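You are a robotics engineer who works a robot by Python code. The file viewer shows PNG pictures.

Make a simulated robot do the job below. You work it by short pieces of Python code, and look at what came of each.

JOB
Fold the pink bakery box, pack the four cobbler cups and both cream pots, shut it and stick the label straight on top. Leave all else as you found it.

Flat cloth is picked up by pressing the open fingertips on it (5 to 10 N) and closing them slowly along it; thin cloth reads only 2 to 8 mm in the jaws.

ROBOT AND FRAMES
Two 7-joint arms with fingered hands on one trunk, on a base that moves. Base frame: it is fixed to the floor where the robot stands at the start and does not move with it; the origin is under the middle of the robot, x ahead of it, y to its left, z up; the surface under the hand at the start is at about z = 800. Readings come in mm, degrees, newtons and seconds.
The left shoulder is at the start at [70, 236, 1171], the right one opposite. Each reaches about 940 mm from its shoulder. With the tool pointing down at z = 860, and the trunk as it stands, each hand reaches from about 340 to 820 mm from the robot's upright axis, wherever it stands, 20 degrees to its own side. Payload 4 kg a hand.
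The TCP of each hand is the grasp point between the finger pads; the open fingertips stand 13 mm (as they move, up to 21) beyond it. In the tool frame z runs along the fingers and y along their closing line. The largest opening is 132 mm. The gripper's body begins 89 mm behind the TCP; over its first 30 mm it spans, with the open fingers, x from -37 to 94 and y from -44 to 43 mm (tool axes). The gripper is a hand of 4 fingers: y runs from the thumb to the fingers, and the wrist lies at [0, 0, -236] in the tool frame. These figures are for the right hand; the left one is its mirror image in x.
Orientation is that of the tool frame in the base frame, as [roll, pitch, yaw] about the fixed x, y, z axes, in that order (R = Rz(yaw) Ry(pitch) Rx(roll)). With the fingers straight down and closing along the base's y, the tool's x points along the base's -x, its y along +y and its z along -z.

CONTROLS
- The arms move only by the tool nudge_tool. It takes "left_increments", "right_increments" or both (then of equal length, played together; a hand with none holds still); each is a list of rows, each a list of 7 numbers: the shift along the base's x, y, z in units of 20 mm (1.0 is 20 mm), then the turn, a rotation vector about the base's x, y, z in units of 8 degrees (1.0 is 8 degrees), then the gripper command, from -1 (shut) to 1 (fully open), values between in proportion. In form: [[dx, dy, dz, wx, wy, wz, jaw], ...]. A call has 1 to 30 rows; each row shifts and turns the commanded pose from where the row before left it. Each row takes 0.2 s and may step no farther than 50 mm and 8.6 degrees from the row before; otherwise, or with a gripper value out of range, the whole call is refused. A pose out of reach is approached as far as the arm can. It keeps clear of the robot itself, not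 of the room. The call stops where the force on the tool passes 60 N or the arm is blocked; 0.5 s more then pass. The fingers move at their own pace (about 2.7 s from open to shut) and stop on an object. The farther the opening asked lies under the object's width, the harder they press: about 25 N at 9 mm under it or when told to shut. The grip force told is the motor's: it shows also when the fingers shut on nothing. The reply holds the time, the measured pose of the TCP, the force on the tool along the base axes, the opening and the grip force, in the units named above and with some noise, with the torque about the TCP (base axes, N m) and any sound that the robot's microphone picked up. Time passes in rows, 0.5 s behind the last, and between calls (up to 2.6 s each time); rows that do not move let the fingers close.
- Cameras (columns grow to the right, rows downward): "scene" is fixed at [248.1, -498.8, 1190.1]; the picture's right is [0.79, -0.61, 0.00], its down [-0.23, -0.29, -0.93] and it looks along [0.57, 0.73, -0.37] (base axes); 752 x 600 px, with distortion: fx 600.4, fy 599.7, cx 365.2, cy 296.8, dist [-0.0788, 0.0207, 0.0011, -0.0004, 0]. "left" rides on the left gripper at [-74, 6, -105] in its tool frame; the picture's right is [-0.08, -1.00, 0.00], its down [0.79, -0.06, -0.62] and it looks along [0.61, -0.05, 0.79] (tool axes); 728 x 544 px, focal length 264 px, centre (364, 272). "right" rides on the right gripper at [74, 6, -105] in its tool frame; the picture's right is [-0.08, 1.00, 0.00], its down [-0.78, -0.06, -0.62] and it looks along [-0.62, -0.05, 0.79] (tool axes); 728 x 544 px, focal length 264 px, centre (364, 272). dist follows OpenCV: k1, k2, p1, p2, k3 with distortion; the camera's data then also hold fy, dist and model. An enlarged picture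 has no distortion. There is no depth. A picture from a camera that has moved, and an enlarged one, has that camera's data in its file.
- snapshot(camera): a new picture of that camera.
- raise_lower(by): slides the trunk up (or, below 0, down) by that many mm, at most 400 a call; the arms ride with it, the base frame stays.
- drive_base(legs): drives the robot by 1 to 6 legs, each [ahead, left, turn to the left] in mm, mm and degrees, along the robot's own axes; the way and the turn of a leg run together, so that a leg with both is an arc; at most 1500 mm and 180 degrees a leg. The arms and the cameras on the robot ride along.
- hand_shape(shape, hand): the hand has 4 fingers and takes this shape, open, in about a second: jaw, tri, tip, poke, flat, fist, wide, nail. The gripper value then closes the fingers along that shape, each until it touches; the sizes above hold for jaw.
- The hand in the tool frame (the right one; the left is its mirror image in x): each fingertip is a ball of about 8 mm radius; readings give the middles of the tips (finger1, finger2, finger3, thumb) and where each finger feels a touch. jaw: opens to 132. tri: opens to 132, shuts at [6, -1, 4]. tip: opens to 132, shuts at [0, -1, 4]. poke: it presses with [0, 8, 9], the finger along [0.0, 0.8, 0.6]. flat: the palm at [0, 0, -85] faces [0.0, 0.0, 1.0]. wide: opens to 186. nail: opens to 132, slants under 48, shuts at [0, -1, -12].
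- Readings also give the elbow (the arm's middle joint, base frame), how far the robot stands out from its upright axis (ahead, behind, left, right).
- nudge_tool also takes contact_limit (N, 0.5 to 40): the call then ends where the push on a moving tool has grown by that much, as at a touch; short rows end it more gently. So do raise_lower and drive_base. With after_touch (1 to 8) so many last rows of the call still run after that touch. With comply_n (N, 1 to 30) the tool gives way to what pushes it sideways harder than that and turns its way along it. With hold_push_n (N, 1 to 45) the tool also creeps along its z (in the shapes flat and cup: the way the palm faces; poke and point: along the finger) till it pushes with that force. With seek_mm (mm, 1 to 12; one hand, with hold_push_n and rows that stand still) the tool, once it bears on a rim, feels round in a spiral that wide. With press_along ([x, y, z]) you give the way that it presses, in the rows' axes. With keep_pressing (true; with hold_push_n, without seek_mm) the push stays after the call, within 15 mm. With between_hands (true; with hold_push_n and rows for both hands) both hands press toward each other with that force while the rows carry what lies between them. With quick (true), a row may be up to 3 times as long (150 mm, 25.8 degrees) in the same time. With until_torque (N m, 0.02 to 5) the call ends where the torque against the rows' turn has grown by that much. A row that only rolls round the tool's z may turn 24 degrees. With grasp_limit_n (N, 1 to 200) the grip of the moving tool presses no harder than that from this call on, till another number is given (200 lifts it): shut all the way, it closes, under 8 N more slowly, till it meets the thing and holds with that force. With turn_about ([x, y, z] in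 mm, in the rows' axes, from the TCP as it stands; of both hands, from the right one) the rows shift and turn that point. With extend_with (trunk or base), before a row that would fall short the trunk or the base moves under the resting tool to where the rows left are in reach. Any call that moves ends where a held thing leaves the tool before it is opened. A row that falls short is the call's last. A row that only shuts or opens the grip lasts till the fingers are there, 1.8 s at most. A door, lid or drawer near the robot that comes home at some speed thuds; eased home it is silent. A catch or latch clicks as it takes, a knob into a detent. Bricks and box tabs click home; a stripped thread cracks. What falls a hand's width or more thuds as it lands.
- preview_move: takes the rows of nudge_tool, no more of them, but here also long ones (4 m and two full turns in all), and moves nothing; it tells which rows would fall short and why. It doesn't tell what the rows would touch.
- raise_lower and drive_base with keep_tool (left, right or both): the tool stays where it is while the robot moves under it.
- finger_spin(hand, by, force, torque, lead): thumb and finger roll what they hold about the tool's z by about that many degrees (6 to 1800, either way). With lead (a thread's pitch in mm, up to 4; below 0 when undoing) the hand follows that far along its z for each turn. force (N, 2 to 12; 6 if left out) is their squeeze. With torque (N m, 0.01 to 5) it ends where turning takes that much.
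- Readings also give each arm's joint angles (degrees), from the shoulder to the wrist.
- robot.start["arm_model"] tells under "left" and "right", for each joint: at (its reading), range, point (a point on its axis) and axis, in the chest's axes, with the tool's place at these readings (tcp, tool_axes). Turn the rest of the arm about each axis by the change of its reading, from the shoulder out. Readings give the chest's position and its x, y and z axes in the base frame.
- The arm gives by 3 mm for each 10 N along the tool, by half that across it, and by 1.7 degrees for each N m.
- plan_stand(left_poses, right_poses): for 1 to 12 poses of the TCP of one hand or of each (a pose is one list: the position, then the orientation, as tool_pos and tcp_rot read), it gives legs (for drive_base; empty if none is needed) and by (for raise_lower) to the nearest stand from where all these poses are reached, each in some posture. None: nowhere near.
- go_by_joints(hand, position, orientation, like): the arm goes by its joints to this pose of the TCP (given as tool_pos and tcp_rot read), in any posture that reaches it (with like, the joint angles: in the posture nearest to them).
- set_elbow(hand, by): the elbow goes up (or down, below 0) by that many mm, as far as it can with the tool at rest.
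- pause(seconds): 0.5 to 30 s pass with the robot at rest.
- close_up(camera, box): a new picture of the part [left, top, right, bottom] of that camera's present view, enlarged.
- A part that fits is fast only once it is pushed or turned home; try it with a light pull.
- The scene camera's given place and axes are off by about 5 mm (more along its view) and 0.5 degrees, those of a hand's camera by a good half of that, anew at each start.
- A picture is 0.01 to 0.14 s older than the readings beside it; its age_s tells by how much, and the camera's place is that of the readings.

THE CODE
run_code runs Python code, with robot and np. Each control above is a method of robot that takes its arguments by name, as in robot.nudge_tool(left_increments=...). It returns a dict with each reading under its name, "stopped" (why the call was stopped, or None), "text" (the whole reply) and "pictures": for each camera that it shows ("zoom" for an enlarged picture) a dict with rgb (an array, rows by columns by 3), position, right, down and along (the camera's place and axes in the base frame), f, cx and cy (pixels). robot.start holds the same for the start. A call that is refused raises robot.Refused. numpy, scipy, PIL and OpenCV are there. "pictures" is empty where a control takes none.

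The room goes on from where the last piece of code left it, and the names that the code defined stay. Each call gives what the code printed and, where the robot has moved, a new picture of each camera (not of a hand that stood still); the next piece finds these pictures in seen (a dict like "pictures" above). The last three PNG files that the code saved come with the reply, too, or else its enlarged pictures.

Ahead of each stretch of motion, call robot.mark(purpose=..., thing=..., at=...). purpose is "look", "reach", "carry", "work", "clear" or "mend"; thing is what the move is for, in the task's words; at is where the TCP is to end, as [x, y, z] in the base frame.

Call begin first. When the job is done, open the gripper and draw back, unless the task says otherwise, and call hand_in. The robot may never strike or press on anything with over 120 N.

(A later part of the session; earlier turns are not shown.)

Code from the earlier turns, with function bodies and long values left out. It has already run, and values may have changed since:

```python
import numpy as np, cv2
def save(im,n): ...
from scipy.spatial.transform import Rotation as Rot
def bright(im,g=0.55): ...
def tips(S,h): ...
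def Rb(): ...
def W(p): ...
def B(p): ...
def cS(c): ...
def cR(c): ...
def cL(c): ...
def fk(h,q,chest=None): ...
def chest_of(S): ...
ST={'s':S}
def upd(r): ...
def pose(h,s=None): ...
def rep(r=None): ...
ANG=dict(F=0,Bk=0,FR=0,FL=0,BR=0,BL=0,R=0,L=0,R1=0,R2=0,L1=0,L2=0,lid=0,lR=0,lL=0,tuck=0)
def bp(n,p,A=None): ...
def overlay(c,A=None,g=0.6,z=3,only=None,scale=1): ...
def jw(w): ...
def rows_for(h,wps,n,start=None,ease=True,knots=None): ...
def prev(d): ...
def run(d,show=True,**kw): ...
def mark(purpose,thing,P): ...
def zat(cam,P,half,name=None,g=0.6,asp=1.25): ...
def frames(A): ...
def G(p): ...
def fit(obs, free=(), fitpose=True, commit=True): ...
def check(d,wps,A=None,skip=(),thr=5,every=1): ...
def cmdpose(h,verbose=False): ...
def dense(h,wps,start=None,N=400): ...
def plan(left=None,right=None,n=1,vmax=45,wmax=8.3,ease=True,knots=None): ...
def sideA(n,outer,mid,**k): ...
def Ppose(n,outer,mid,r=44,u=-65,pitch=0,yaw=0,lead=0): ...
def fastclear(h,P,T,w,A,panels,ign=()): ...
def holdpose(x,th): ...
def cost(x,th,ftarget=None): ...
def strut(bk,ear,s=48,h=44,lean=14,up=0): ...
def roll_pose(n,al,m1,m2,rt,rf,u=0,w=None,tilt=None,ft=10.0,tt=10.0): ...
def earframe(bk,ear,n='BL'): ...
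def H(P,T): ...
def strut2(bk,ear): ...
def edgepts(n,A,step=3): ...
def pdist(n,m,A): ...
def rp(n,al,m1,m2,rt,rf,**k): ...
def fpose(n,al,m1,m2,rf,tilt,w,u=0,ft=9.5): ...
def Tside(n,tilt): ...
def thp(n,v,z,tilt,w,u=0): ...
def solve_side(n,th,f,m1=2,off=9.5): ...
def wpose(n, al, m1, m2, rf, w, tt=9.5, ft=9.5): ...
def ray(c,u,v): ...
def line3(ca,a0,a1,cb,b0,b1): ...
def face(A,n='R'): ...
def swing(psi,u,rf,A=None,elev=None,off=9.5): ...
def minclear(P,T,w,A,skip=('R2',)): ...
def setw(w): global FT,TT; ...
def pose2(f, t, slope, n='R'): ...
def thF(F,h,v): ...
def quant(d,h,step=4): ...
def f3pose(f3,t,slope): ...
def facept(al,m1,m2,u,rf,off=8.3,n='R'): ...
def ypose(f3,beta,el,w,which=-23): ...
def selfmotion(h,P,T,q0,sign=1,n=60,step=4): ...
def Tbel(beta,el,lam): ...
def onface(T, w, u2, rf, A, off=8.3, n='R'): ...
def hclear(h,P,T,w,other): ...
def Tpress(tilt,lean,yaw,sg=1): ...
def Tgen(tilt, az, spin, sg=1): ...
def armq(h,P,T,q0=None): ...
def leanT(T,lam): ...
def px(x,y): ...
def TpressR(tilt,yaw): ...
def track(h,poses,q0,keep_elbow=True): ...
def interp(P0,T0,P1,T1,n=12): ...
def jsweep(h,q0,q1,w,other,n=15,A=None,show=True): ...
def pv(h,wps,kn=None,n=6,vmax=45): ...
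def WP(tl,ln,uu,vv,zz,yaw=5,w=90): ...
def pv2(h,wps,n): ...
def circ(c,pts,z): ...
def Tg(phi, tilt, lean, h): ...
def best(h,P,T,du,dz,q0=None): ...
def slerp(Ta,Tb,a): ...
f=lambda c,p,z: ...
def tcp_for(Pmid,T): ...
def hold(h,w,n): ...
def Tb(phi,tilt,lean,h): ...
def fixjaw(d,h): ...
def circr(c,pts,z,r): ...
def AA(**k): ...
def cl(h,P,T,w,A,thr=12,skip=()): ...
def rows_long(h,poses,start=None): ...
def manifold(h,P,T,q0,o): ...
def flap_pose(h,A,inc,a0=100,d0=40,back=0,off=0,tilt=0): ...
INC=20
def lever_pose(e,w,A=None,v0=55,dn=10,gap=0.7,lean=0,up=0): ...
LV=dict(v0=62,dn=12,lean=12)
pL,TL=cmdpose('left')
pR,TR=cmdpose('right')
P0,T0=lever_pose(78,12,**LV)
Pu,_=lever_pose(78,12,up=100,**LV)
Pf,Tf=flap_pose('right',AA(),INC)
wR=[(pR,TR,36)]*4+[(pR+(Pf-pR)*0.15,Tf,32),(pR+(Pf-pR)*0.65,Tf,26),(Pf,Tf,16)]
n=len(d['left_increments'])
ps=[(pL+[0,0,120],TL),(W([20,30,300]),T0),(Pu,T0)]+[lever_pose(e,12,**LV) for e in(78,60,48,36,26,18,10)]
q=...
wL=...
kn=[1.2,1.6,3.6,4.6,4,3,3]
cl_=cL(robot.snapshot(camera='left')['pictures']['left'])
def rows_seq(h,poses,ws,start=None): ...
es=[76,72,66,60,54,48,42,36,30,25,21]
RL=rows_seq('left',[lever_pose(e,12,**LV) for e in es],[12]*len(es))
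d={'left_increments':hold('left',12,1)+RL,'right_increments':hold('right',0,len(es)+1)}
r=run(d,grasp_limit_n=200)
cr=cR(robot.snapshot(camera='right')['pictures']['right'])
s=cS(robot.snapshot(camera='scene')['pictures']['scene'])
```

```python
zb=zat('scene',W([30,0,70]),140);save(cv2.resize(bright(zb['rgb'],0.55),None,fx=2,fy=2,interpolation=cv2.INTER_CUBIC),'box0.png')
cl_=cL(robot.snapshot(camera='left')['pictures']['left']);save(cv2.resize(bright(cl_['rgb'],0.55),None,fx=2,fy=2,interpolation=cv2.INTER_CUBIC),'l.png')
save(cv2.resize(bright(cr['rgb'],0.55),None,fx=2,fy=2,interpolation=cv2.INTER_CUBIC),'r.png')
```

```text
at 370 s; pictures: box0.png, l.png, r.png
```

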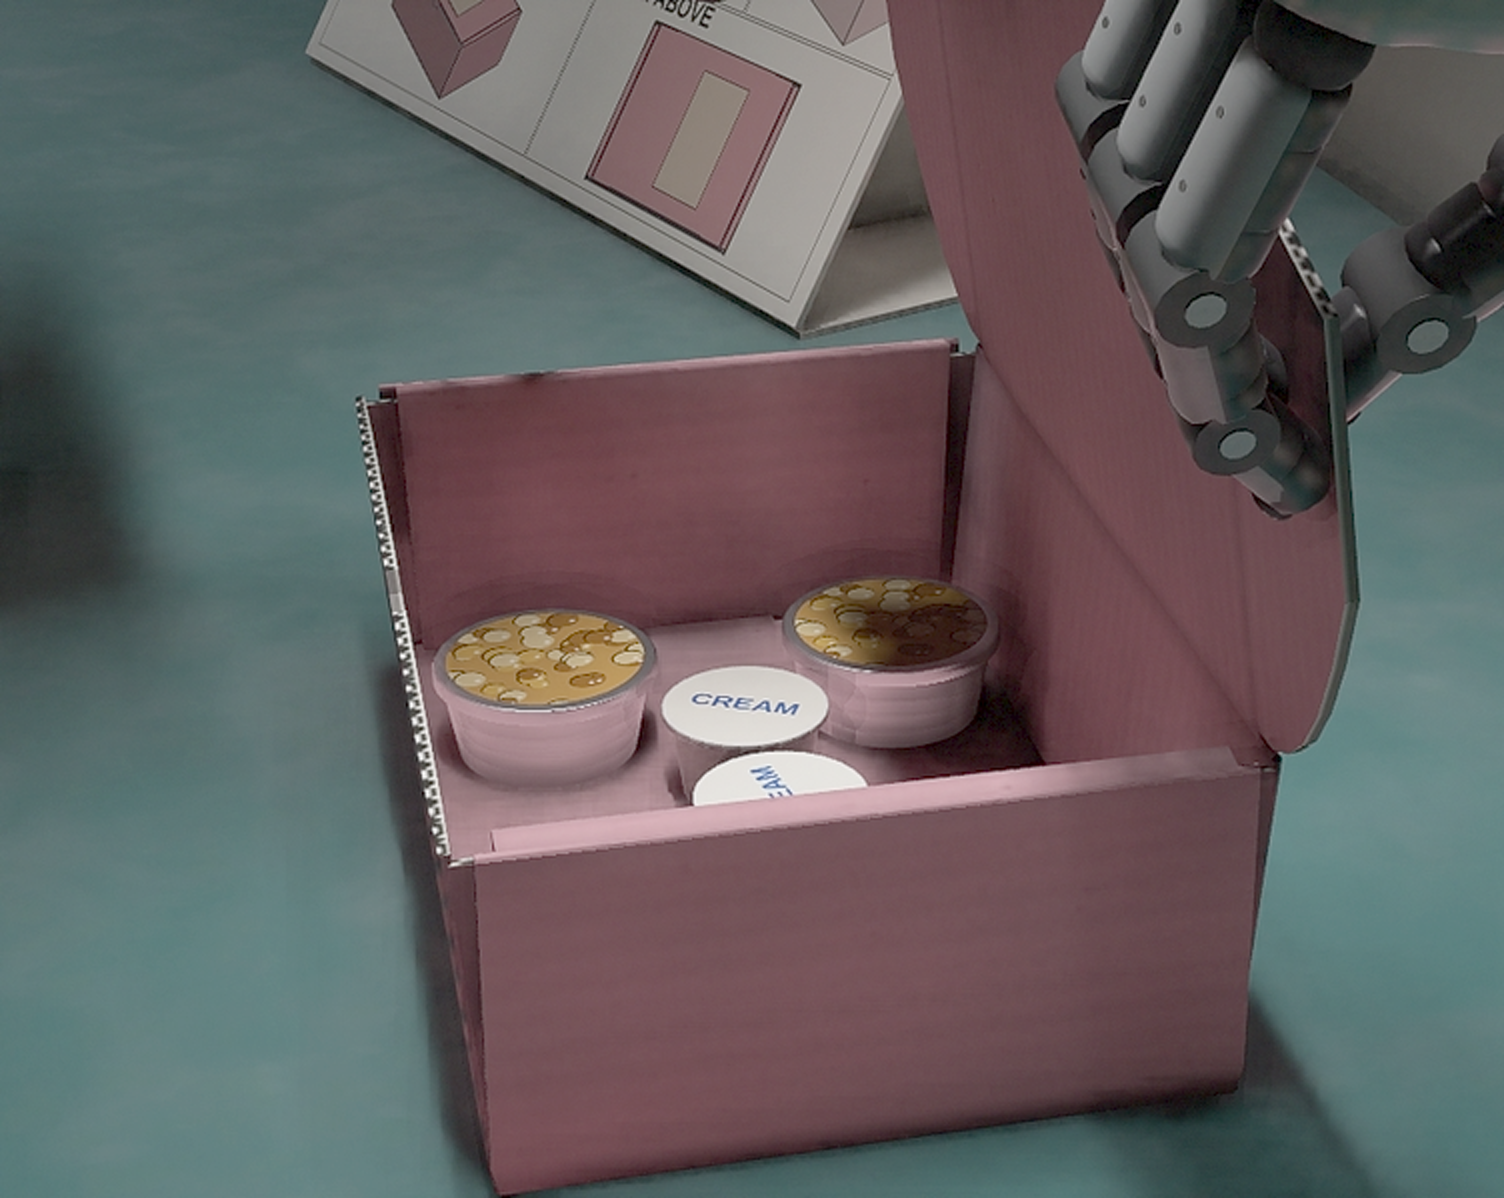

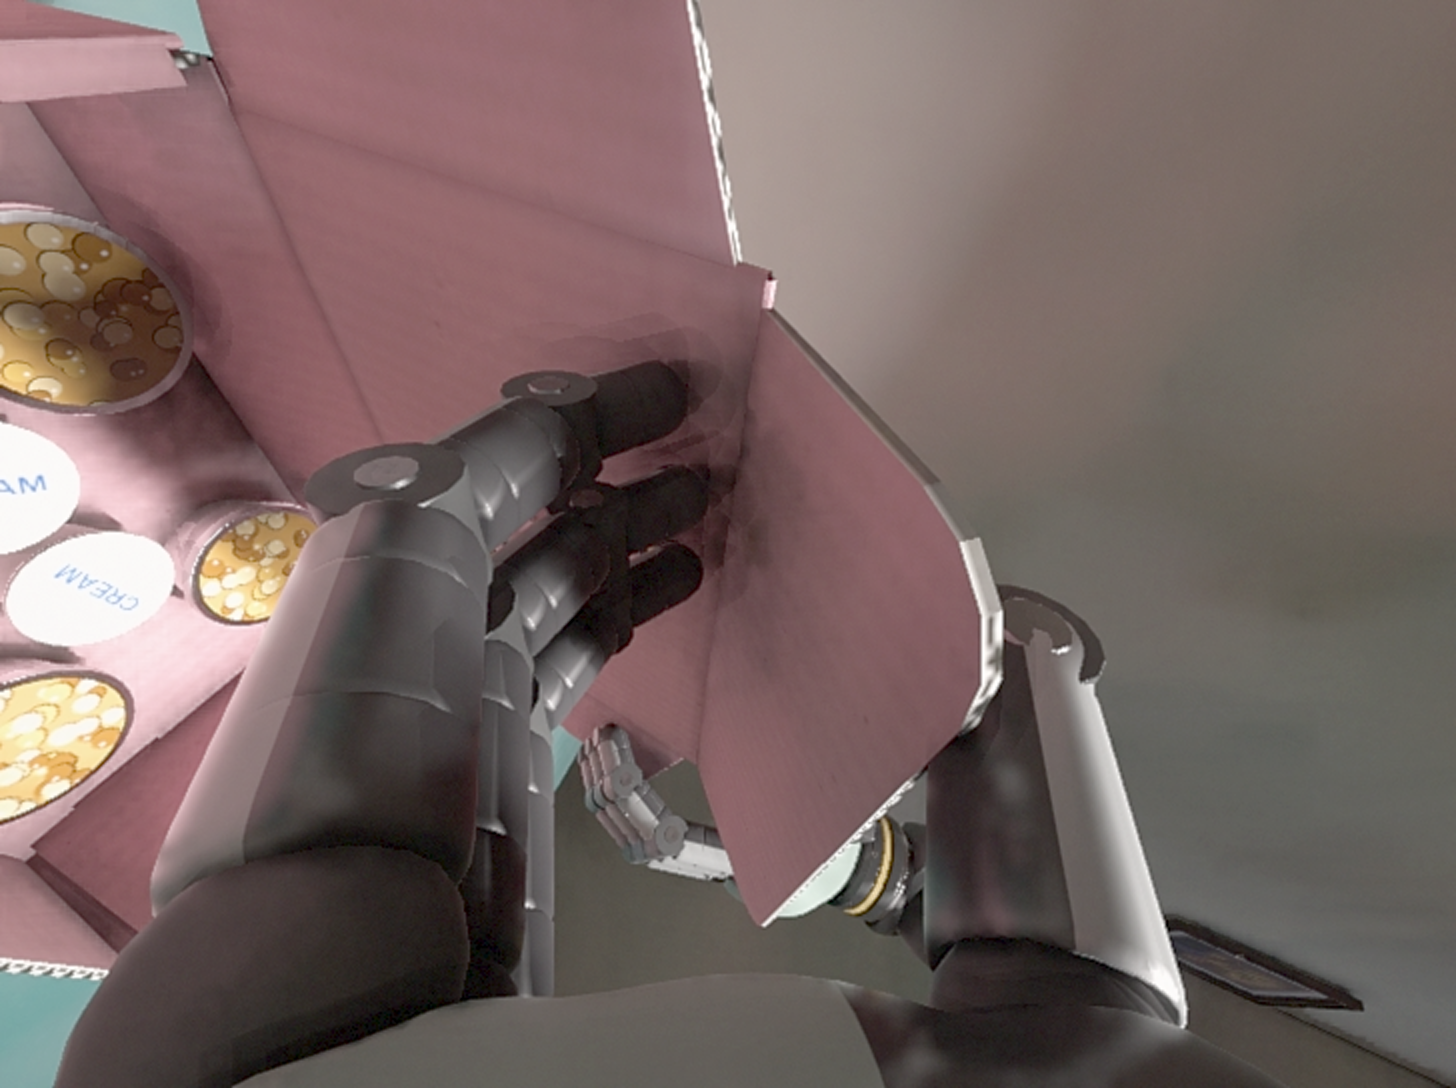

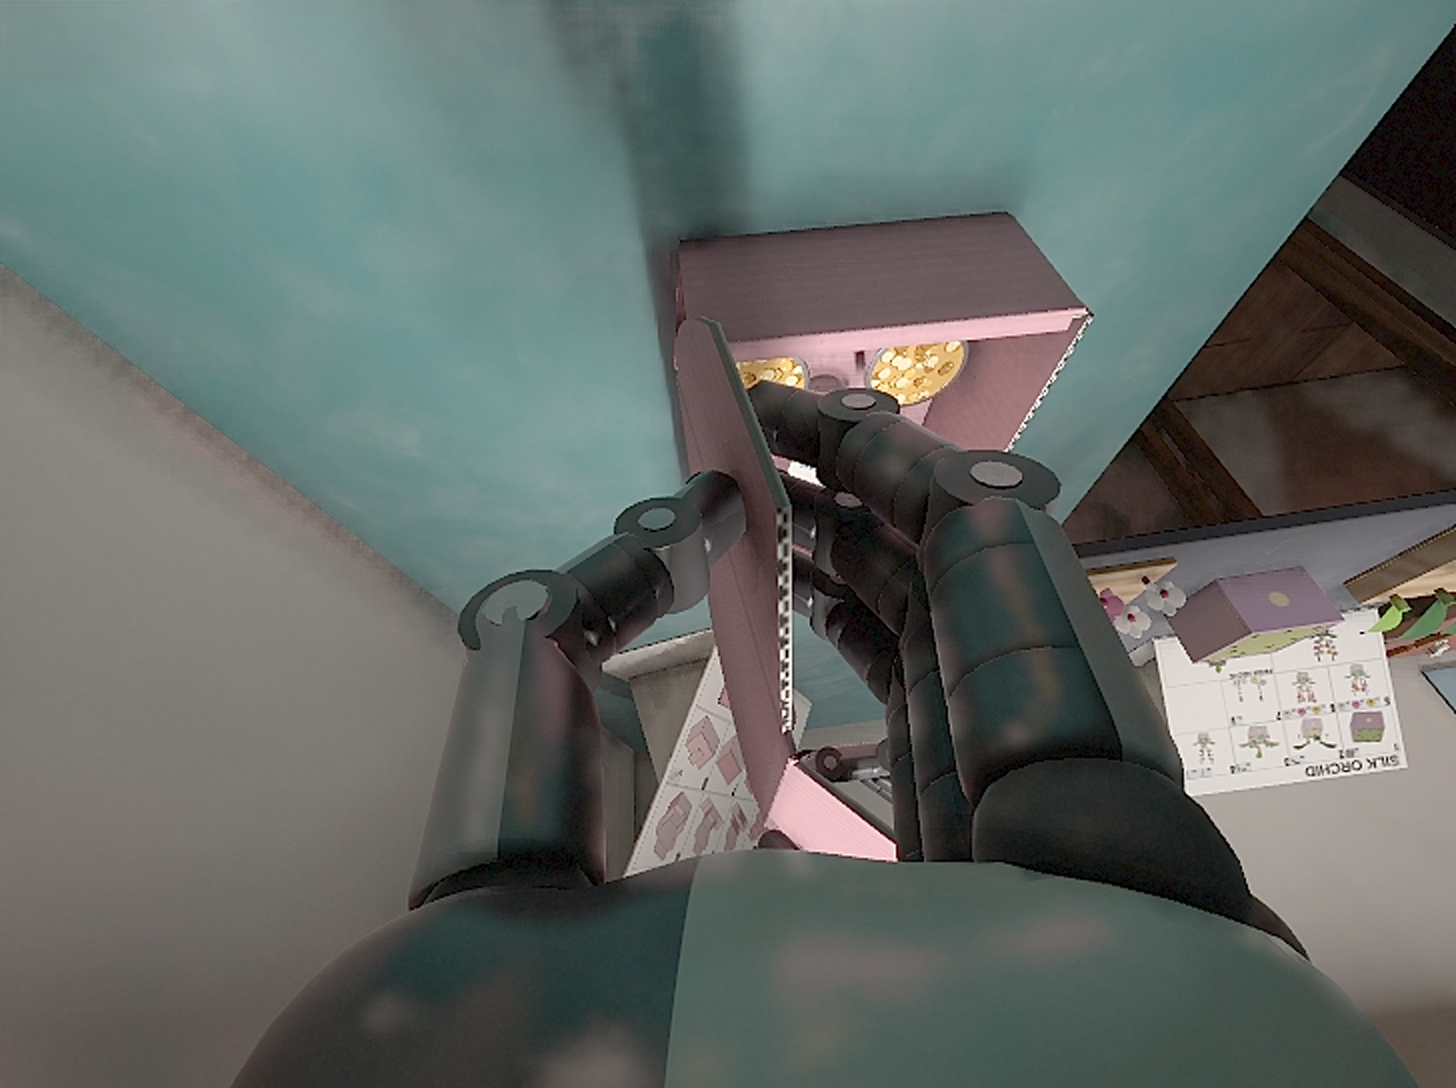

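```python
def H(c,*L,s=2): return [(c,n,p,u/s-0.25*(s==2),v/s-0.25*(s==2)) for n,p,u,v in L]
obs=H(zb,('R',(-80,-201,0),475,859),('R',(80,-201,0),1261,770),('R',(-80,-124,0),497,1190),('R',(80,-124,0),1240,1088),('F',(-156.6,120,1.5),362,398),('F',(-156.6,-120,1.5),445,858),('L',(-80,201,3),381,388),('L',(80,201,3),957,341),
  ('lR',(277.8,-180,1.5),1331,318),('lR',(222.7,-180,1.5),1352,600))
obs+=H(cr,('R',(-80,-124,0),1007,213),('R',(80,-124,0),681,240),('F',(-156.6,-120,1.5),1089,316),('lR',(277.8,-180,1.5),784,508),('lR',(222.7,-180,1.5),712,322),('lR',(303,-112.5,1.5),786,735))
obs+=H(cl_,('lid',(303,112.5,3),737,263),('tuck',(363.2,108,3),926,485),('tuck',(378.1,89.5,3),981,600),('tuck',(363.2,-108,3),745,897))
ANG.update(lid=12,tuck=35)
fit(obs,free=('Bk','lid','tuck','lR','F'))
save(overlay(zb,scale=2),'box.png');save(overlay(cl_,scale=2,only=['lid','lL','tuck','L','F','Bk']),'l.png');rep()
```

```text
centre(table frame) [ 12.7 -22.2] yaw -24.9 {'Bk': 89.6, 'lid': 6.5, 'tuck': 35.1, 'lR': 0.1, 'F': 86.4} res [ 1.1  0.6  1.6  0.2  0.4  1.4  0.1  1.3  2.1  2.6  2.4  3.2  2.3  2.4  0.7  2.8  1.7  4.1  8.6 10. ]
t 370.2 stopped: None
left B [ 56.7  63.4 234.7] z [0.92, -0.16, -0.36] y [-0.37, -0.03, -0.93] F [-0.7 -1.2  2.1] w 12.4 g 1.2 q [110, 29, -143, 127, 6, -70, -50]
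right B [  73.6 -152.8  182.3] z [-0.1, 0.34, -0.94] y [-0.99, -0.05, 0.09] F [0.5 0.6 0.5] w 0.8 g 25.4 q [101, 30, -112, 77, -63, 30, -38]
    left_touch: [[-28.3, 18.3, 15.2], -, -, [-0.8, -30.1, -56.8]]
    right_touch: [[23.4, 1.8, 2.9], [-0.1, 2.9, 4.0], [-22.8, 1.5, 4.0], [-0.7, -1.2, 3.8]]
at 370 s; pictures: box.png, l.png
```

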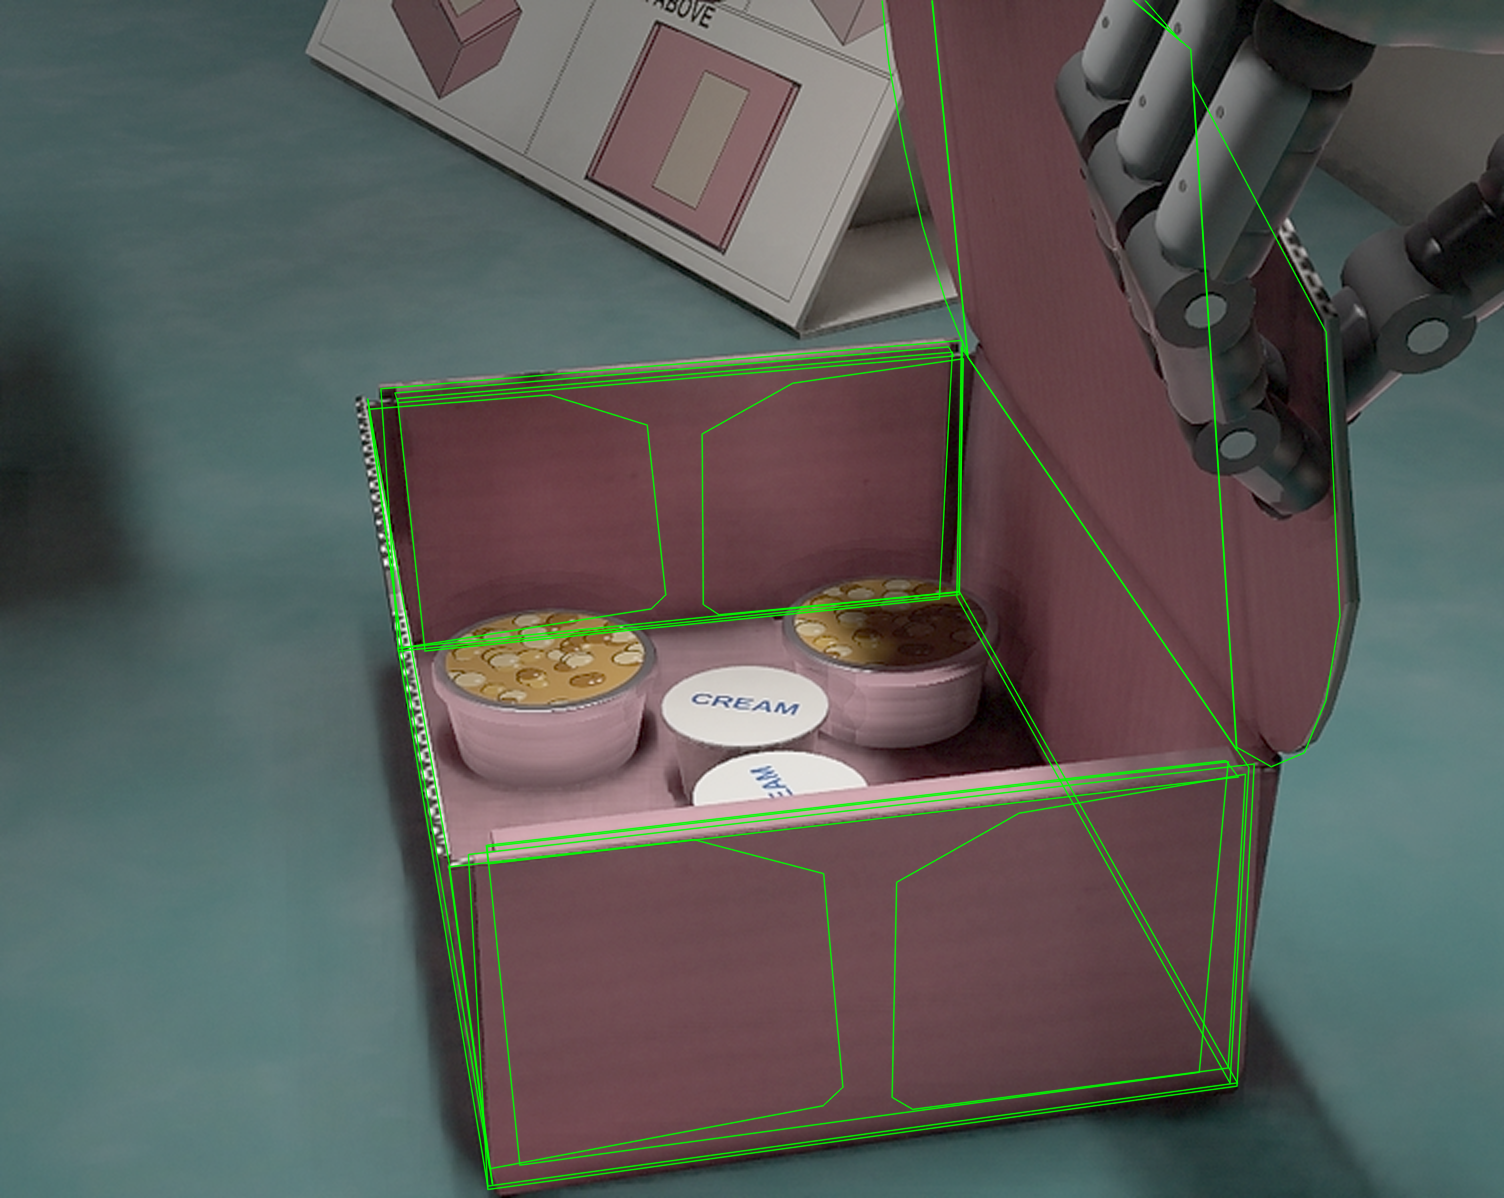

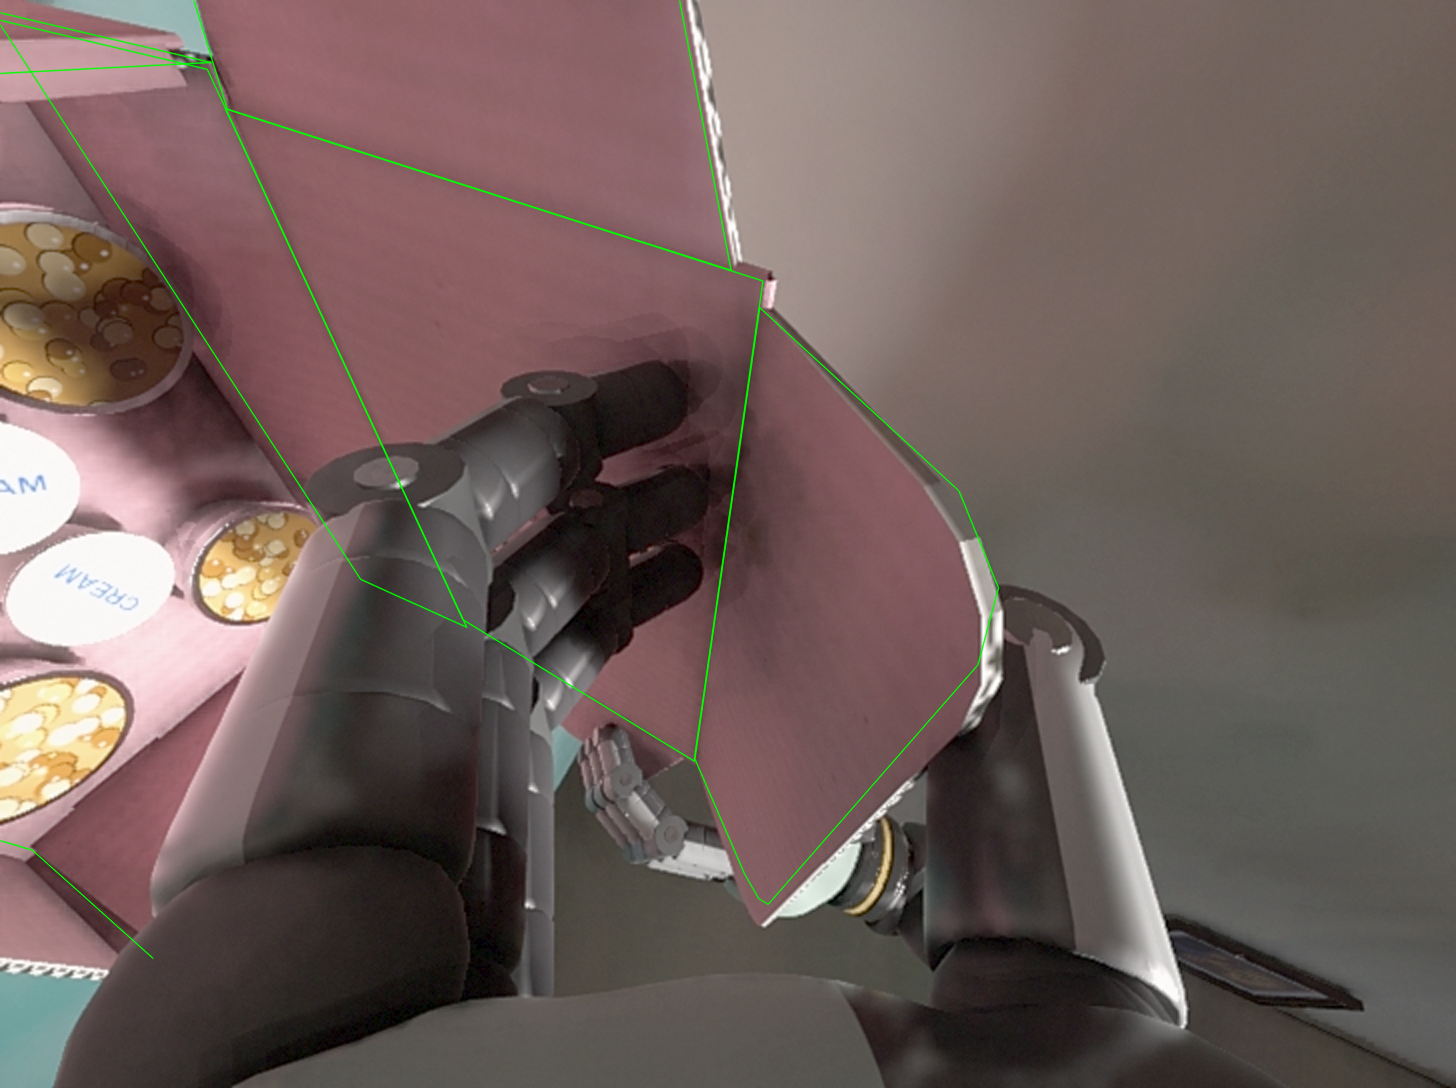

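```python
obs=H(zb,('R',(-80,-201,0),475,859),('R',(80,-201,0),1261,770),('R',(-80,-124,0),497,1190),('R',(80,-124,0),1240,1088),('F',(-156.6,120,1.5),362,398),('F',(-156.6,-120,1.5),445,858),('L',(-80,201,3),381,388),('L',(80,201,3),957,341),
  ('lR',(277.8,-180,1.5),1331,318),('lR',(222.7,-180,1.5),1352,600),('Bk',(156,-120,0),1279,762),('Bk',(157,113.5,3),979,347))*2
obs+=H(cr,('R',(-80,-124,0),1007,213),('R',(80,-124,0),681,240),('F',(-156.6,-120,1.5),1089,316),('lR',(277.8,-180,1.5),784,508),('lR',(222.7,-180,1.5),712,322),('lR',(303,-112.5,1.5),786,735))
obs+=H(cl_,('lid',(303,112.5,3),737,263),('tuck',(380,-90,3),764,925))
fit(obs,free=('Bk','lid','tuck','lR','F'))
pL,TL=cmdpose('left',True)
tp=tips(ST['s'],'left');M=frames(ANG)['lid'];print('left tips in lid frame',((B(tp)-M[:3,3])@M[:3,:3]).round(1))
tp=tips(ST['s'],'right');M=frames(ANG)['lR'];print('right tips in flap frame',((B(tp)-M[:3,3])@M[:3,:3]).round(1))
def spin(P,T,C,axis,deg):
    R=Rot.from_rotvec(np.array(axis)*np.radians(deg)).as_matrix();return C+R@(P-C),R@T
vax=Rb()[:,1];Cc=W(bp('lid',(309.5,60,1.5)));print('crease',B(Cc),'torque about crease',(np.array(ST['s']['left_torque'])+np.cross(pose('left')[0]-Cc,ST['s']['left_mean force'])/1000)@vax,ST['s']['left_mean force'],ST['s']['right_mean force'])
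Fc=pL+TL@[0,14,5]
ps=[spin(pL,TL,Fc,vax,-a) for a in range(7,57,7)]
print(robot.preview_move(left_increments=rows_long('left',ps,(pL,TL)))['text'].split('\n')[0][:300])
q=ST['s']['left_joint angles']
for (P,T),qq in zip(ps,track('left',ps,q)): print(B(P).round(),qq.round(),G(fk('left',qq,chest_of(ST['s']))[3][3]).round())
```

```text
centre(table frame) [ 12.8 -21.8] yaw -24.7 {'Bk': 87.1, 'lid': 10.6, 'tuck': 35.5, 'lR': 1.0, 'F': 86.5} res [0.7 0.4 1.2 0.7 0.4 1.  0.3 1.1 2.5 2.5 1.2 2.1 0.7 0.4 1.2 0.7 0.4 1.  0.3 1.1 2.5 2.5 1.2 2.1 2.8 4.1 3.  2.2 1.2 3.3 2.2 4.4]
left cmd-meas [-0.  -0.  -0.4] rot extra [-0.1 -0.1 -0.1] rot model [-0.3 -0.4 -0.1]
left tips in lid frame [[294.8  84.6   9. ]
 [301.   61.6  11. ]
 [303.1  38.4  13.4]
 [326.7  62.8  -2.2]]
right tips in flap frame [[ 250.7 -173.7    7.4]
 [ 258.1 -152.2    5.4]
 [ 265.8 -129.7    5.1]
 [ 257.5 -152.3   -9.8]]
Traceback (most recent call last):
  File "code223", line 11, in <module>
    vax=Rb()[:,1];Cc=W(bp('lid',(309.5,60,1.5)));print('crease',B(Cc),'torque about crease',(np.array(ST['s']['left_torque'])+np.cross(pose('left')[0]-Cc,ST['s']['left_mean force'])/1000)@vax,ST['s']['left_mean force'],ST['s']['right_mean force'])
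                                                                                                                                                          ~~~~~~~^^^^^^^^^^^^^^^^^^^
KeyError: 'left_mean force'
at 370 s; pictures: scene
```

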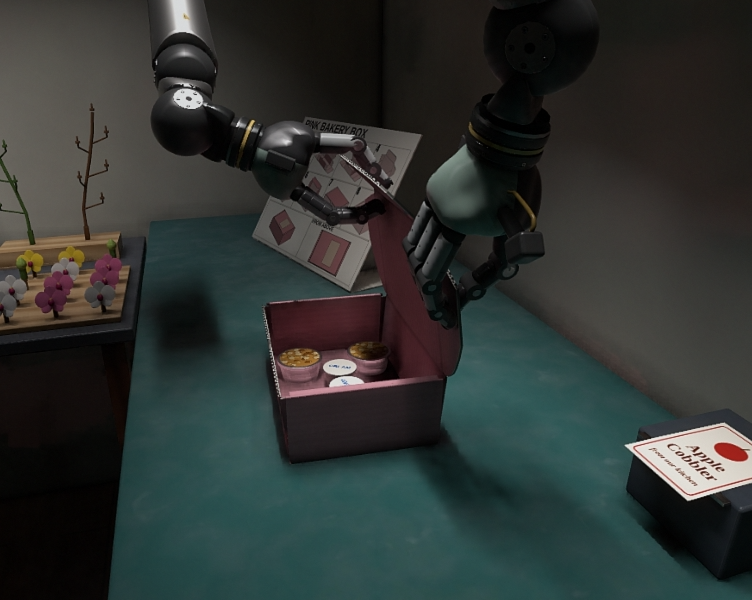

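```python
vax=Rb()[:,1];Cc=W(bp('lid',(309.5,60,1.5)))
def Mcrease(h,C,ax,s=None):
    s=s or ST['s'];F=np.array(s.get(h+'_mean force',s[h+'_wrist_force']));return (np.array(s[h+'_torque'])+np.cross(pose(h,s)[0]-C,F)/1000)@ax
print('crease',B(Cc),Mcrease('left',Cc,vax))
Fc=pL+TL@[0,14,5]
ps=[spin(pL,TL,Fc,vax,-a) for a in range(7,57,7)]
print(robot.preview_move(left_increments=rows_long('left',ps,(pL,TL)))['text'].split('\n')[0][:300])
q=ST['s']['left_joint angles']
for (P,T),qq in zip(ps,track('left',ps,q)): print(B(P).round(),qq.round(),G(fk('left',qq,chest_of(ST['s']))[3][3]).round(),cl('left',P,T,12,AA(tuck=60),thr=25,skip=('tuck',)))
print(G(ST['s']['left_elbow']))
```

```text
crease [ 63.7  60.  230.1] 0.3190661495930349
every row is in reach
[ 55.  63. 234.] [ 115.    3. -168.  124.   42.  -79.  -51.] [-135.  209.  612.] {'lid': (-4.3, 'f1tip'), 'lL': (20.3, 'f1tip')}
[ 53.  63. 234.] [ 115.  -15. -180.  121.   47.  -91.  -38.] [-143.  104.  601.] {'lid': (-4.5, 'f1tip'), 'lL': (20.3, 'f1tip')}
[ 51.  63. 233.] [ 111.  -22. -184.  119.   43. -100.  -29.] [-149.   66.  575.] {'lid': (-4.7, 'f1tip'), 'lL': (20.2, 'f1tip')}
[ 50.  63. 233.] [ 106.  -25. -186.  115.   39. -109.  -25.] [-149.   51.  548.] {'lid': (-4.8, 'f1tip'), 'lL': (20.2, 'f1tip')}
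[ 48.  63. 232.] [ 101.  -26. -188.  110.   35. -115.  -23.] [-148.   46.  521.] {'lid': (-4.9, 'f1tip'), 'lL': (20.2, 'f1tip')}
[ 47.  63. 231.] [  97.  -26. -190.  105.   31. -121.  -22.] [-146.   46.  496.] {'lid': (-4.9, 'f1tip'), 'lL': (20.2, 'f1tip')}
[ 45.  63. 230.] [  92.  -26. -191.   99.   28. -126.  -21.] [-145.   49.  471.] {'lid': (-4.8, 'f1tip'), 'lL': (19.9, 'f1dist')}
[ 44.  63. 228.] [  88.  -25. -192.   93.   24. -131.  -21.] [-145.   53.  447.] {'F': (15.4, 'neck'), 'lid': (-4.7, 'f1tip'), 'FL': (23.6, 'neck'), 'lL': (19.1, 'f1dist'), 'L': (24.0, 'neck'), 'L1': (23.4, 'neck'), 'L2': (24.5, 'neck')}
[-156.1  348.6  573.3]
at 370 s; pictures: scene
```

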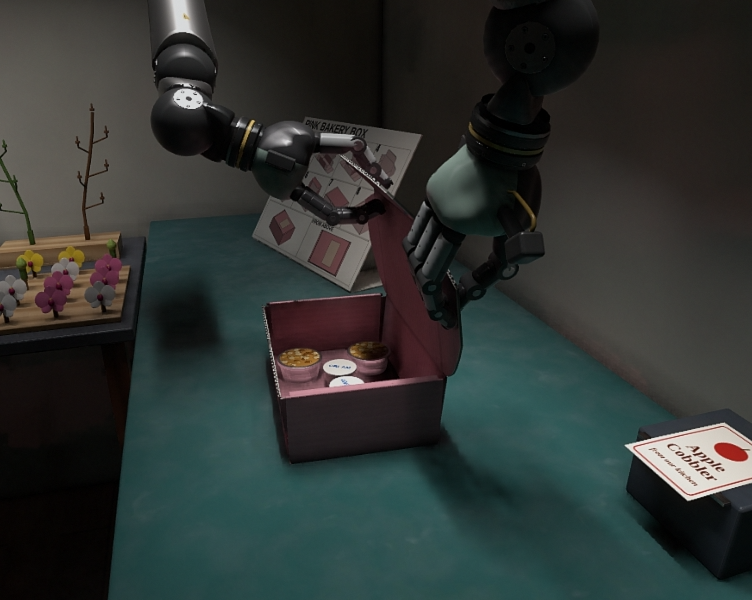

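```python
ps=[spin(pL,TL,Fc,vax,-a) for a in(4,10,16,22,27,30)]
d={'left_increments':rows_seq('left',ps,[12]*6,(pL,TL))};prev(d)
mark('work','fold the tuck flap',ps[-1][0])
r=run(d)
print(Mcrease('left',Cc,vax),r['left_fingertips'],G(r['left_elbow']))
cl_=cL(robot.snapshot(camera='left')['pictures']['left']);save(overlay(cl_,AA(tuck=60),scale=2,only=['lid','lL','tuck','L','F','Bk']),'l.png')
s=cS(robot.snapshot(camera='scene')['pictures']['scene']);save(overlay(s,AA(tuck=60),scale=2)[0:1000,400:1200],'s.png')
```

```text
6 rows: every row is in reach
left fingertips at the last pose, as now bent (base frame): [[710.0, 81.0, 1016.0], [696.0, 63.0, 1020.0], [683.0, 44.0, 1020.0], [691.0, 67.0, 1048.0]]
t 374.4 stopped: None
left B [ 50.2  63.5 232.6] z [0.98, -0.16, 0.14] y [0.14, -0.02, -0.99] F [-0.   1.7  2.4] w 11.9 g 0.9 q [30, 36, -84, 112, 66, -20, -158]
right B [  72.9 -152.9  182.1] z [-0.1, 0.34, -0.94] y [-0.99, -0.04, 0.09] F [-0.2 -1.2 -0.2] w 0.7 g 25.1 q [101, 30, -112, 77, -63, 30, -38]
    left_touch: [[-28.1, 15.4, 14.4], -, -, [0.0, -18.9, -18.2]]
    right_touch: [[22.1, 1.1, 3.9], [0.1, 2.1, 4.0], [-23.2, 1.2, 4.5], [0.3, -1.0, 3.9]]
0.2986597162325864 [[-22.9, 15.8, 4.5], [0.1, 13.8, 4.3], [23.5, 13.8, 5.0], [0.6, -17.4, 5.6]] [-307.9  376.7  236.1]
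at 374 s; pictures: scene, left, l.png, s.png
```

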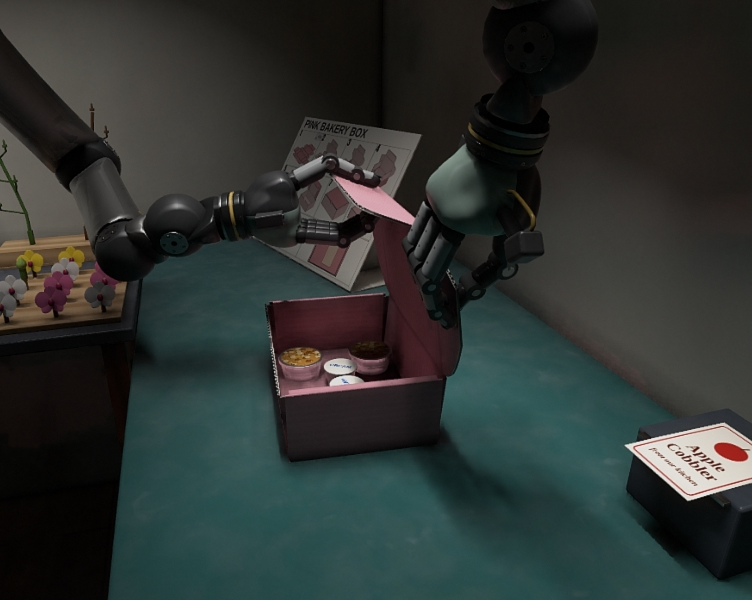

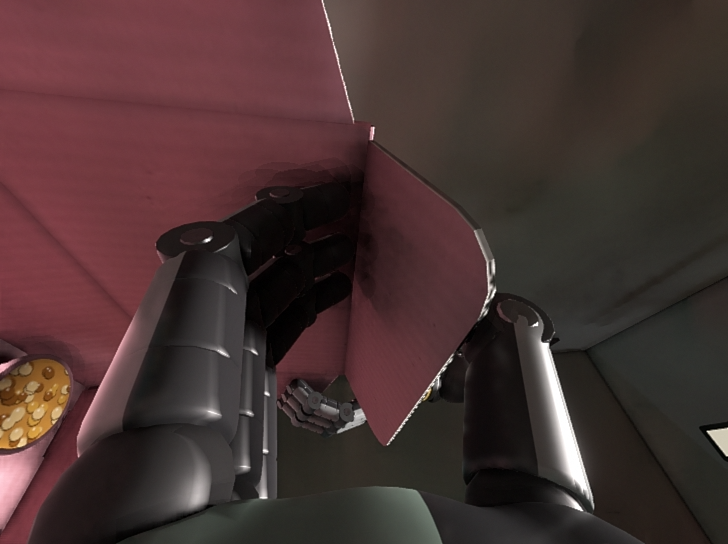

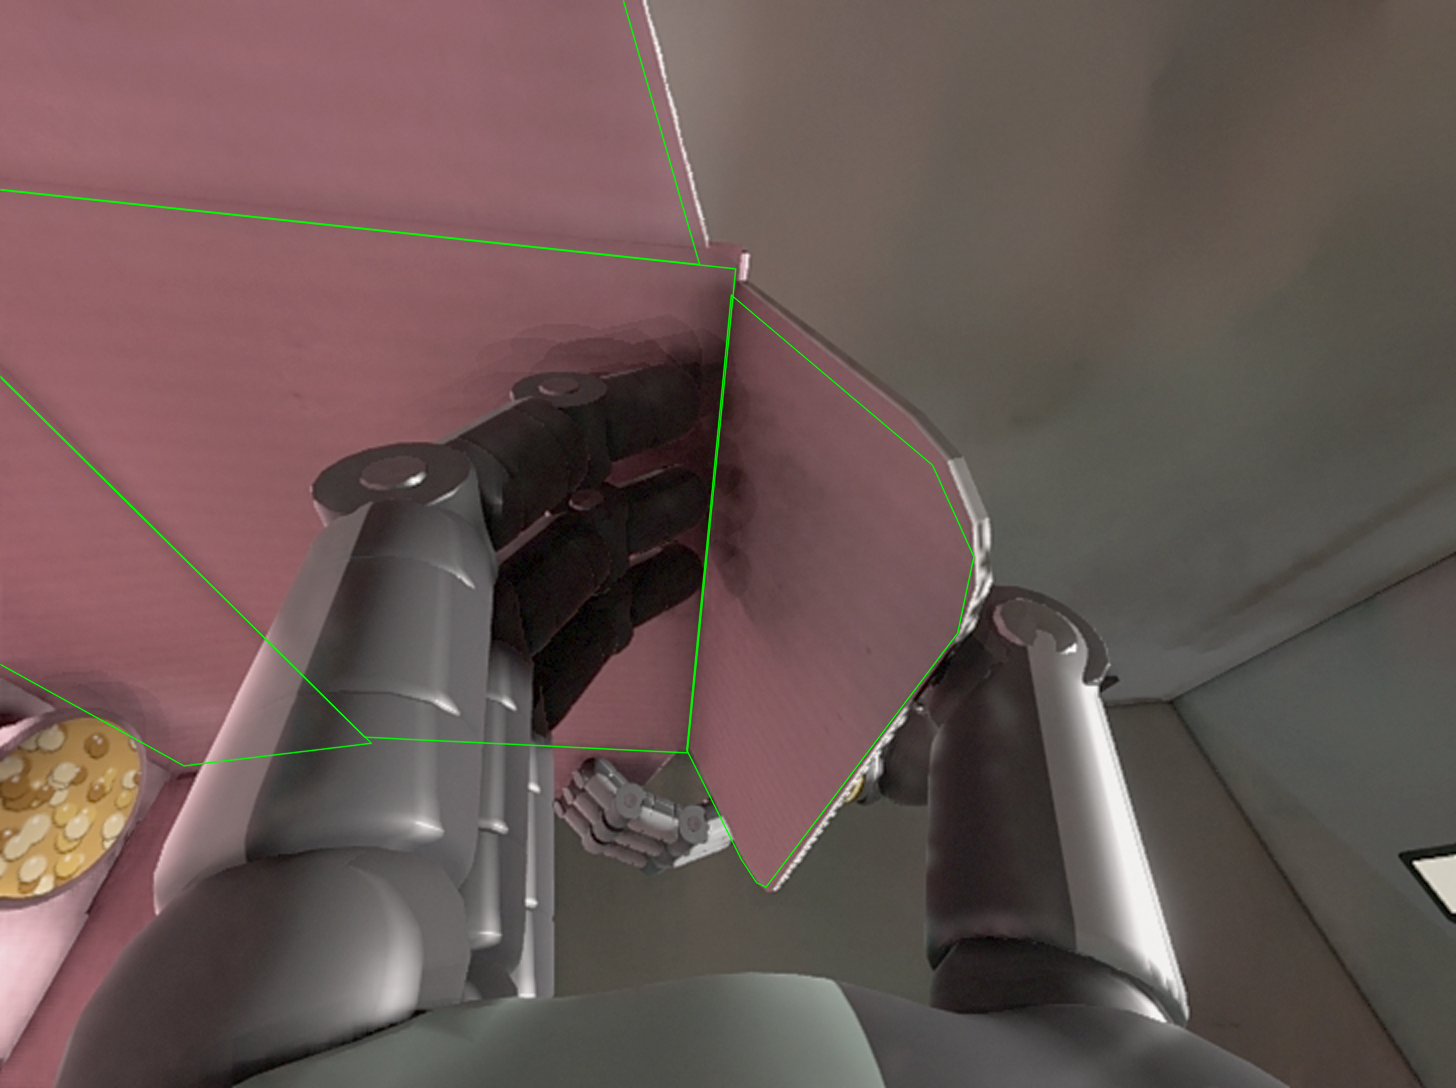

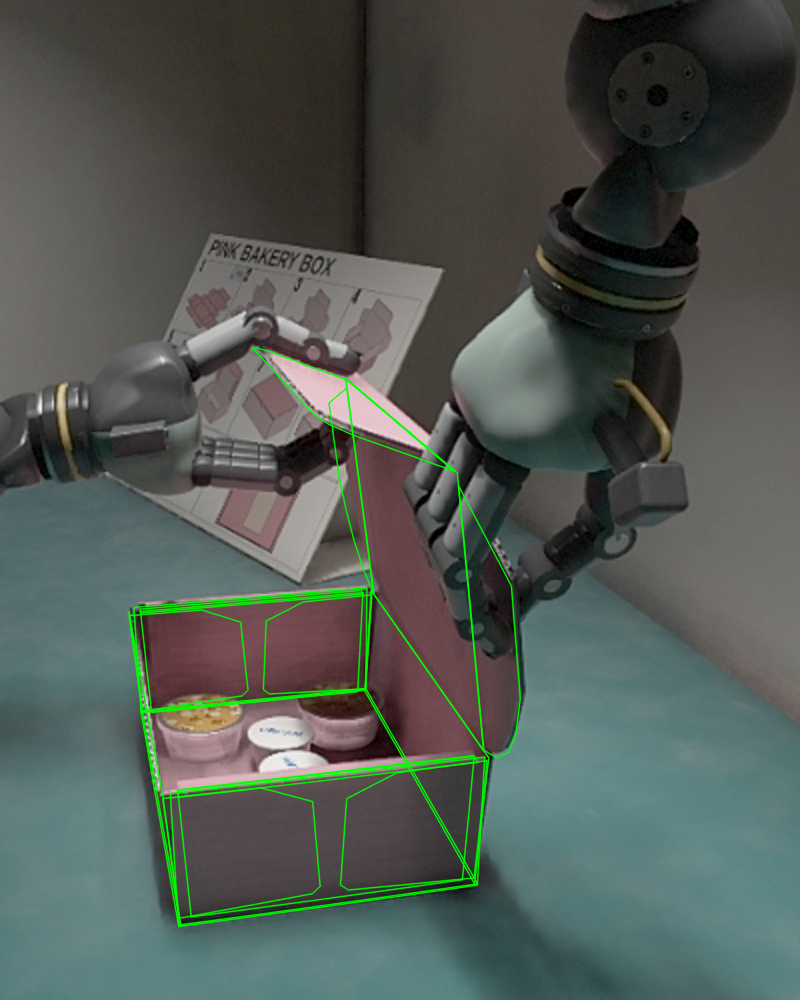

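```python
for k in range(2):
    r=upd(robot.pause(seconds=1.5));print(r['clock'],Mcrease('left',Cc,vax),r['left_torque'],Rb().T@r['left_mean force'],Rb().T@r['right_mean force'],Rb().T@r['right_torque'])
```

```text
375.9 0.2536726095216464 [0.0, 0.25, 0.06] [0.2 2.2 1.9] [-0.7 -1.9 -0.2] [-0.  -0.1  0. ]
377.4 0.2735794822580183 [0.05, 0.25, 0.04] [0.1 2.3 1.9] [-0.6 -1.8  0.1] [-0.  -0.   0.1]
at 377 s; pictures: scene
```

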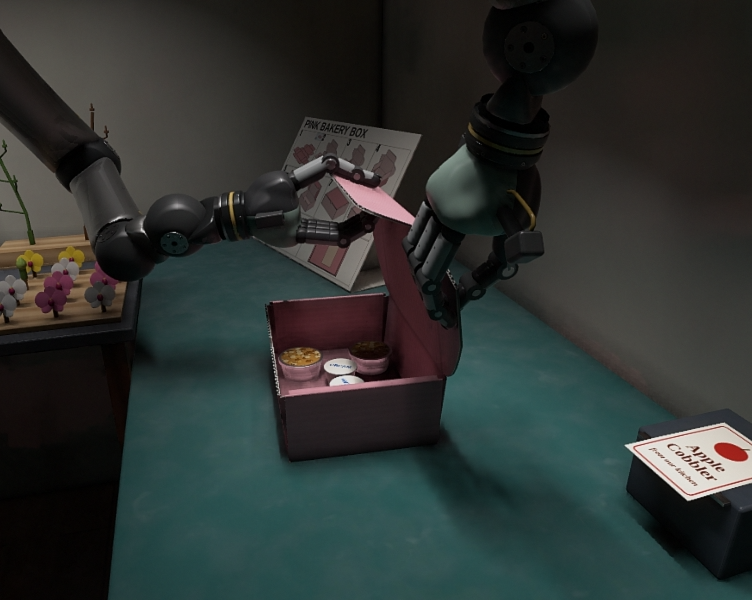

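```python
for tk in(30,36):
  for inc in(20,25):
    print(tk,inc,[ (th,cl('right',*flap_pose('right',AA(lR=th,lid=10,tuck=tk),inc,tilt=tl),3,AA(lR=th,lid=10,tuck=tk),thr=30,skip=('lR',)).get('tuck')) for th,tl in((0,12),(30,14),(60,18),(93,22))])
pL,TL=cmdpose('left');Fc=pL+TL@[0,14,5]
Ar=AA(tuck=31,lid=7,lR=0,lL=0)
Pf,Tf=flap_pose('left',Ar,22,back=58,tilt=8)
Pa,Ta=spin(pL,TL,Fc,vax,22);Pa=Pa+Rb()@[-2,2,0]
Pb,Tb_=spin(pL,TL,Fc,vax,42);Pb=Pb+Rb()@[-3,30,4]
Tm=slerp(Tb_,Tf,0.35);Pm=W([66,150,240])
wL=[(Pa,Ta,24),(Pb,Tb_,36),(Pm,Tm,38),(Pf+Rb()@[-3,4,2],slerp(Tb_,Tf,0.8),38),(Pf,Tf,36)]
kn=[3.2,3,3,3.2,2]
d=quant(plan(left=wL,knots=kn,n=14),'left');prev(d)
n=len(d['left_increments'])
for i,((P,T),j) in enumerate(zip(rows_for('left',wL,n,knots=kn)[1],d['left_increments'])):
    w=(j[6]+1)*66;print(i,B(P).round(),round(np.degrees(np.arcsin(-T[2,2]))),round(w),cl('left',P,T,w,Ar,thr=10))
```

```text
30 20 [(0, None), (30, (26.1, 'f3prox')), (60, (17.4, 'f3prox')), (93, (11.7, 'f3prox'))]
30 25 [(0, None), (30, None), (60, (24.0, 'f3prox')), (93, (18.8, 'f3prox'))]
36 20 [(0, None), (30, (23.6, 'f3prox')), (60, (13.1, 'f3prox')), (93, (5.9, 'f3prox'))]
36 25 [(0, None), (30, (29.5, 'f3prox')), (60, (19.5, 'f3prox')), (93, (12.7, 'f3prox'))]
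17 rows: every row is in reach
left fingertips at the last pose, as now bent (base frame): [[761.0, 180.0, 1024.0], [753.0, 159.0, 1032.0], [744.0, 140.0, 1041.0], [781.0, 146.0, 1031.0]]
0 [ 49.  63. 233.] -6 12 {'lid': (4.9, 'f1tip'), 'tuck': (-2.4, 'thtip')}
1 [ 50.  63. 233.] -1 17 {'lid': (5.6, 'f1tip'), 'tuck': (-5.7, 'thtip')}
2 [ 51.  64. 234.] 5 22 {'lid': (6.9, 'f1tip'), 'tuck': (-8.3, 'thtip')}
3 [ 52.  64. 235.] 11 22 {'lid': (8.2, 'f1tip'), 'tuck': (-10.6, 'thmid')}
4 [ 53.  68. 236.] 18 28 {'tuck': (-7.0, 'thmid')}
5 [ 54.  76. 237.] 24 33 {'tuck': (0.8, 'thmid')}
6 [ 56.  88. 238.] 30 36 {'tuck': (6.8, 'thtip')}
7 [ 58. 101. 239.] 36 36 {'tuck': (9.6, 'thtip')}
8 [ 60. 121. 239.] 42 36 {}
9 [ 64. 141. 240.] 48 36 {}
10 [ 67. 154. 240.] 54 36 {}
11 [ 71. 165. 240.] 60 36 {}
12 [ 75. 174. 239.] 65 36 {}
13 [ 78. 178. 239.] 69 36 {}
14 [ 79. 178. 238.] 69 36 {}
15 [ 80. 176. 237.] 68 36 {}
16 [ 81. 174. 237.] 68 36 {}
at 377 s; pictures: scene
```

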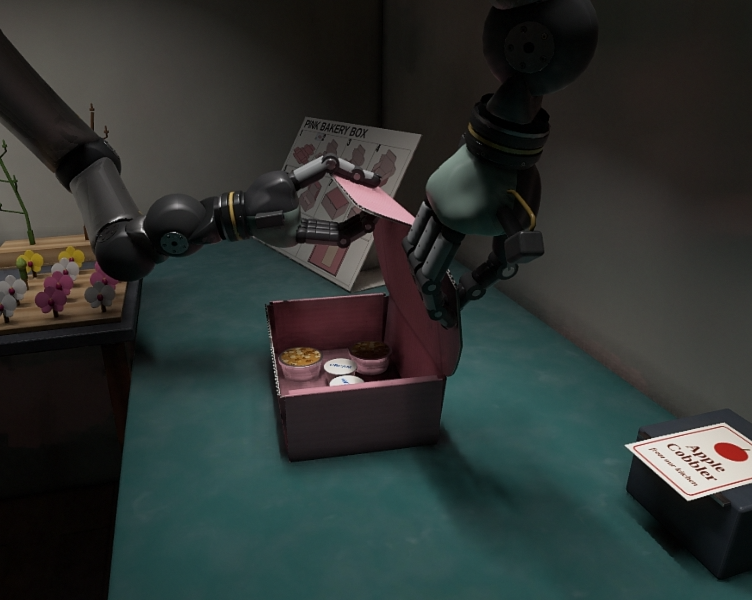

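```python
mark('reach','left side flap of the lid',Pf)
r=run(d)
zb=zat('scene',W([30,0,70]),140);save(cv2.resize(bright(zb['rgb'],0.55),None,fx=2,fy=2,interpolation=cv2.INTER_CUBIC),'box0.png')
cl_=cL(robot.snapshot(camera='left')['pictures']['left']);save(overlay(cl_,Ar,scale=2,only=['lid','lL','tuck','L','F','Bk']),'l.png')
cr=cR(robot.snapshot(camera='right')['pictures']['right']);save(overlay(cr,Ar,scale=2,only=['lid','lR','tuck','R','F','Bk']),'r.png')
```

```text
t 382.2 stopped: None
left B [ 80.9 174.6 235.4] z [-0.07, -0.37, -0.93] y [-1.0, 0.04, 0.06] F [ 0.1  0.4 -0.4] w 38.4 g 0.1 q [97, 32, -96, 63, -83, 27, -61]
right B [  73.  -151.4  182.3] z [-0.1, 0.33, -0.94] y [-0.99, -0.05, 0.1] F [0.8 0.6 1.4] w 0.0 g 25.1 q [102, 30, -114, 78, -62, 31, -37]
    right_touch: [[22.8, 1.8, 4.4], [0.0, -0.1, 4.0], [-22.5, -1.2, 4.2], [0.2, -2.9, 4.5]]
at 382 s; pictures: scene, left, box0.png, l.png, r.png
```

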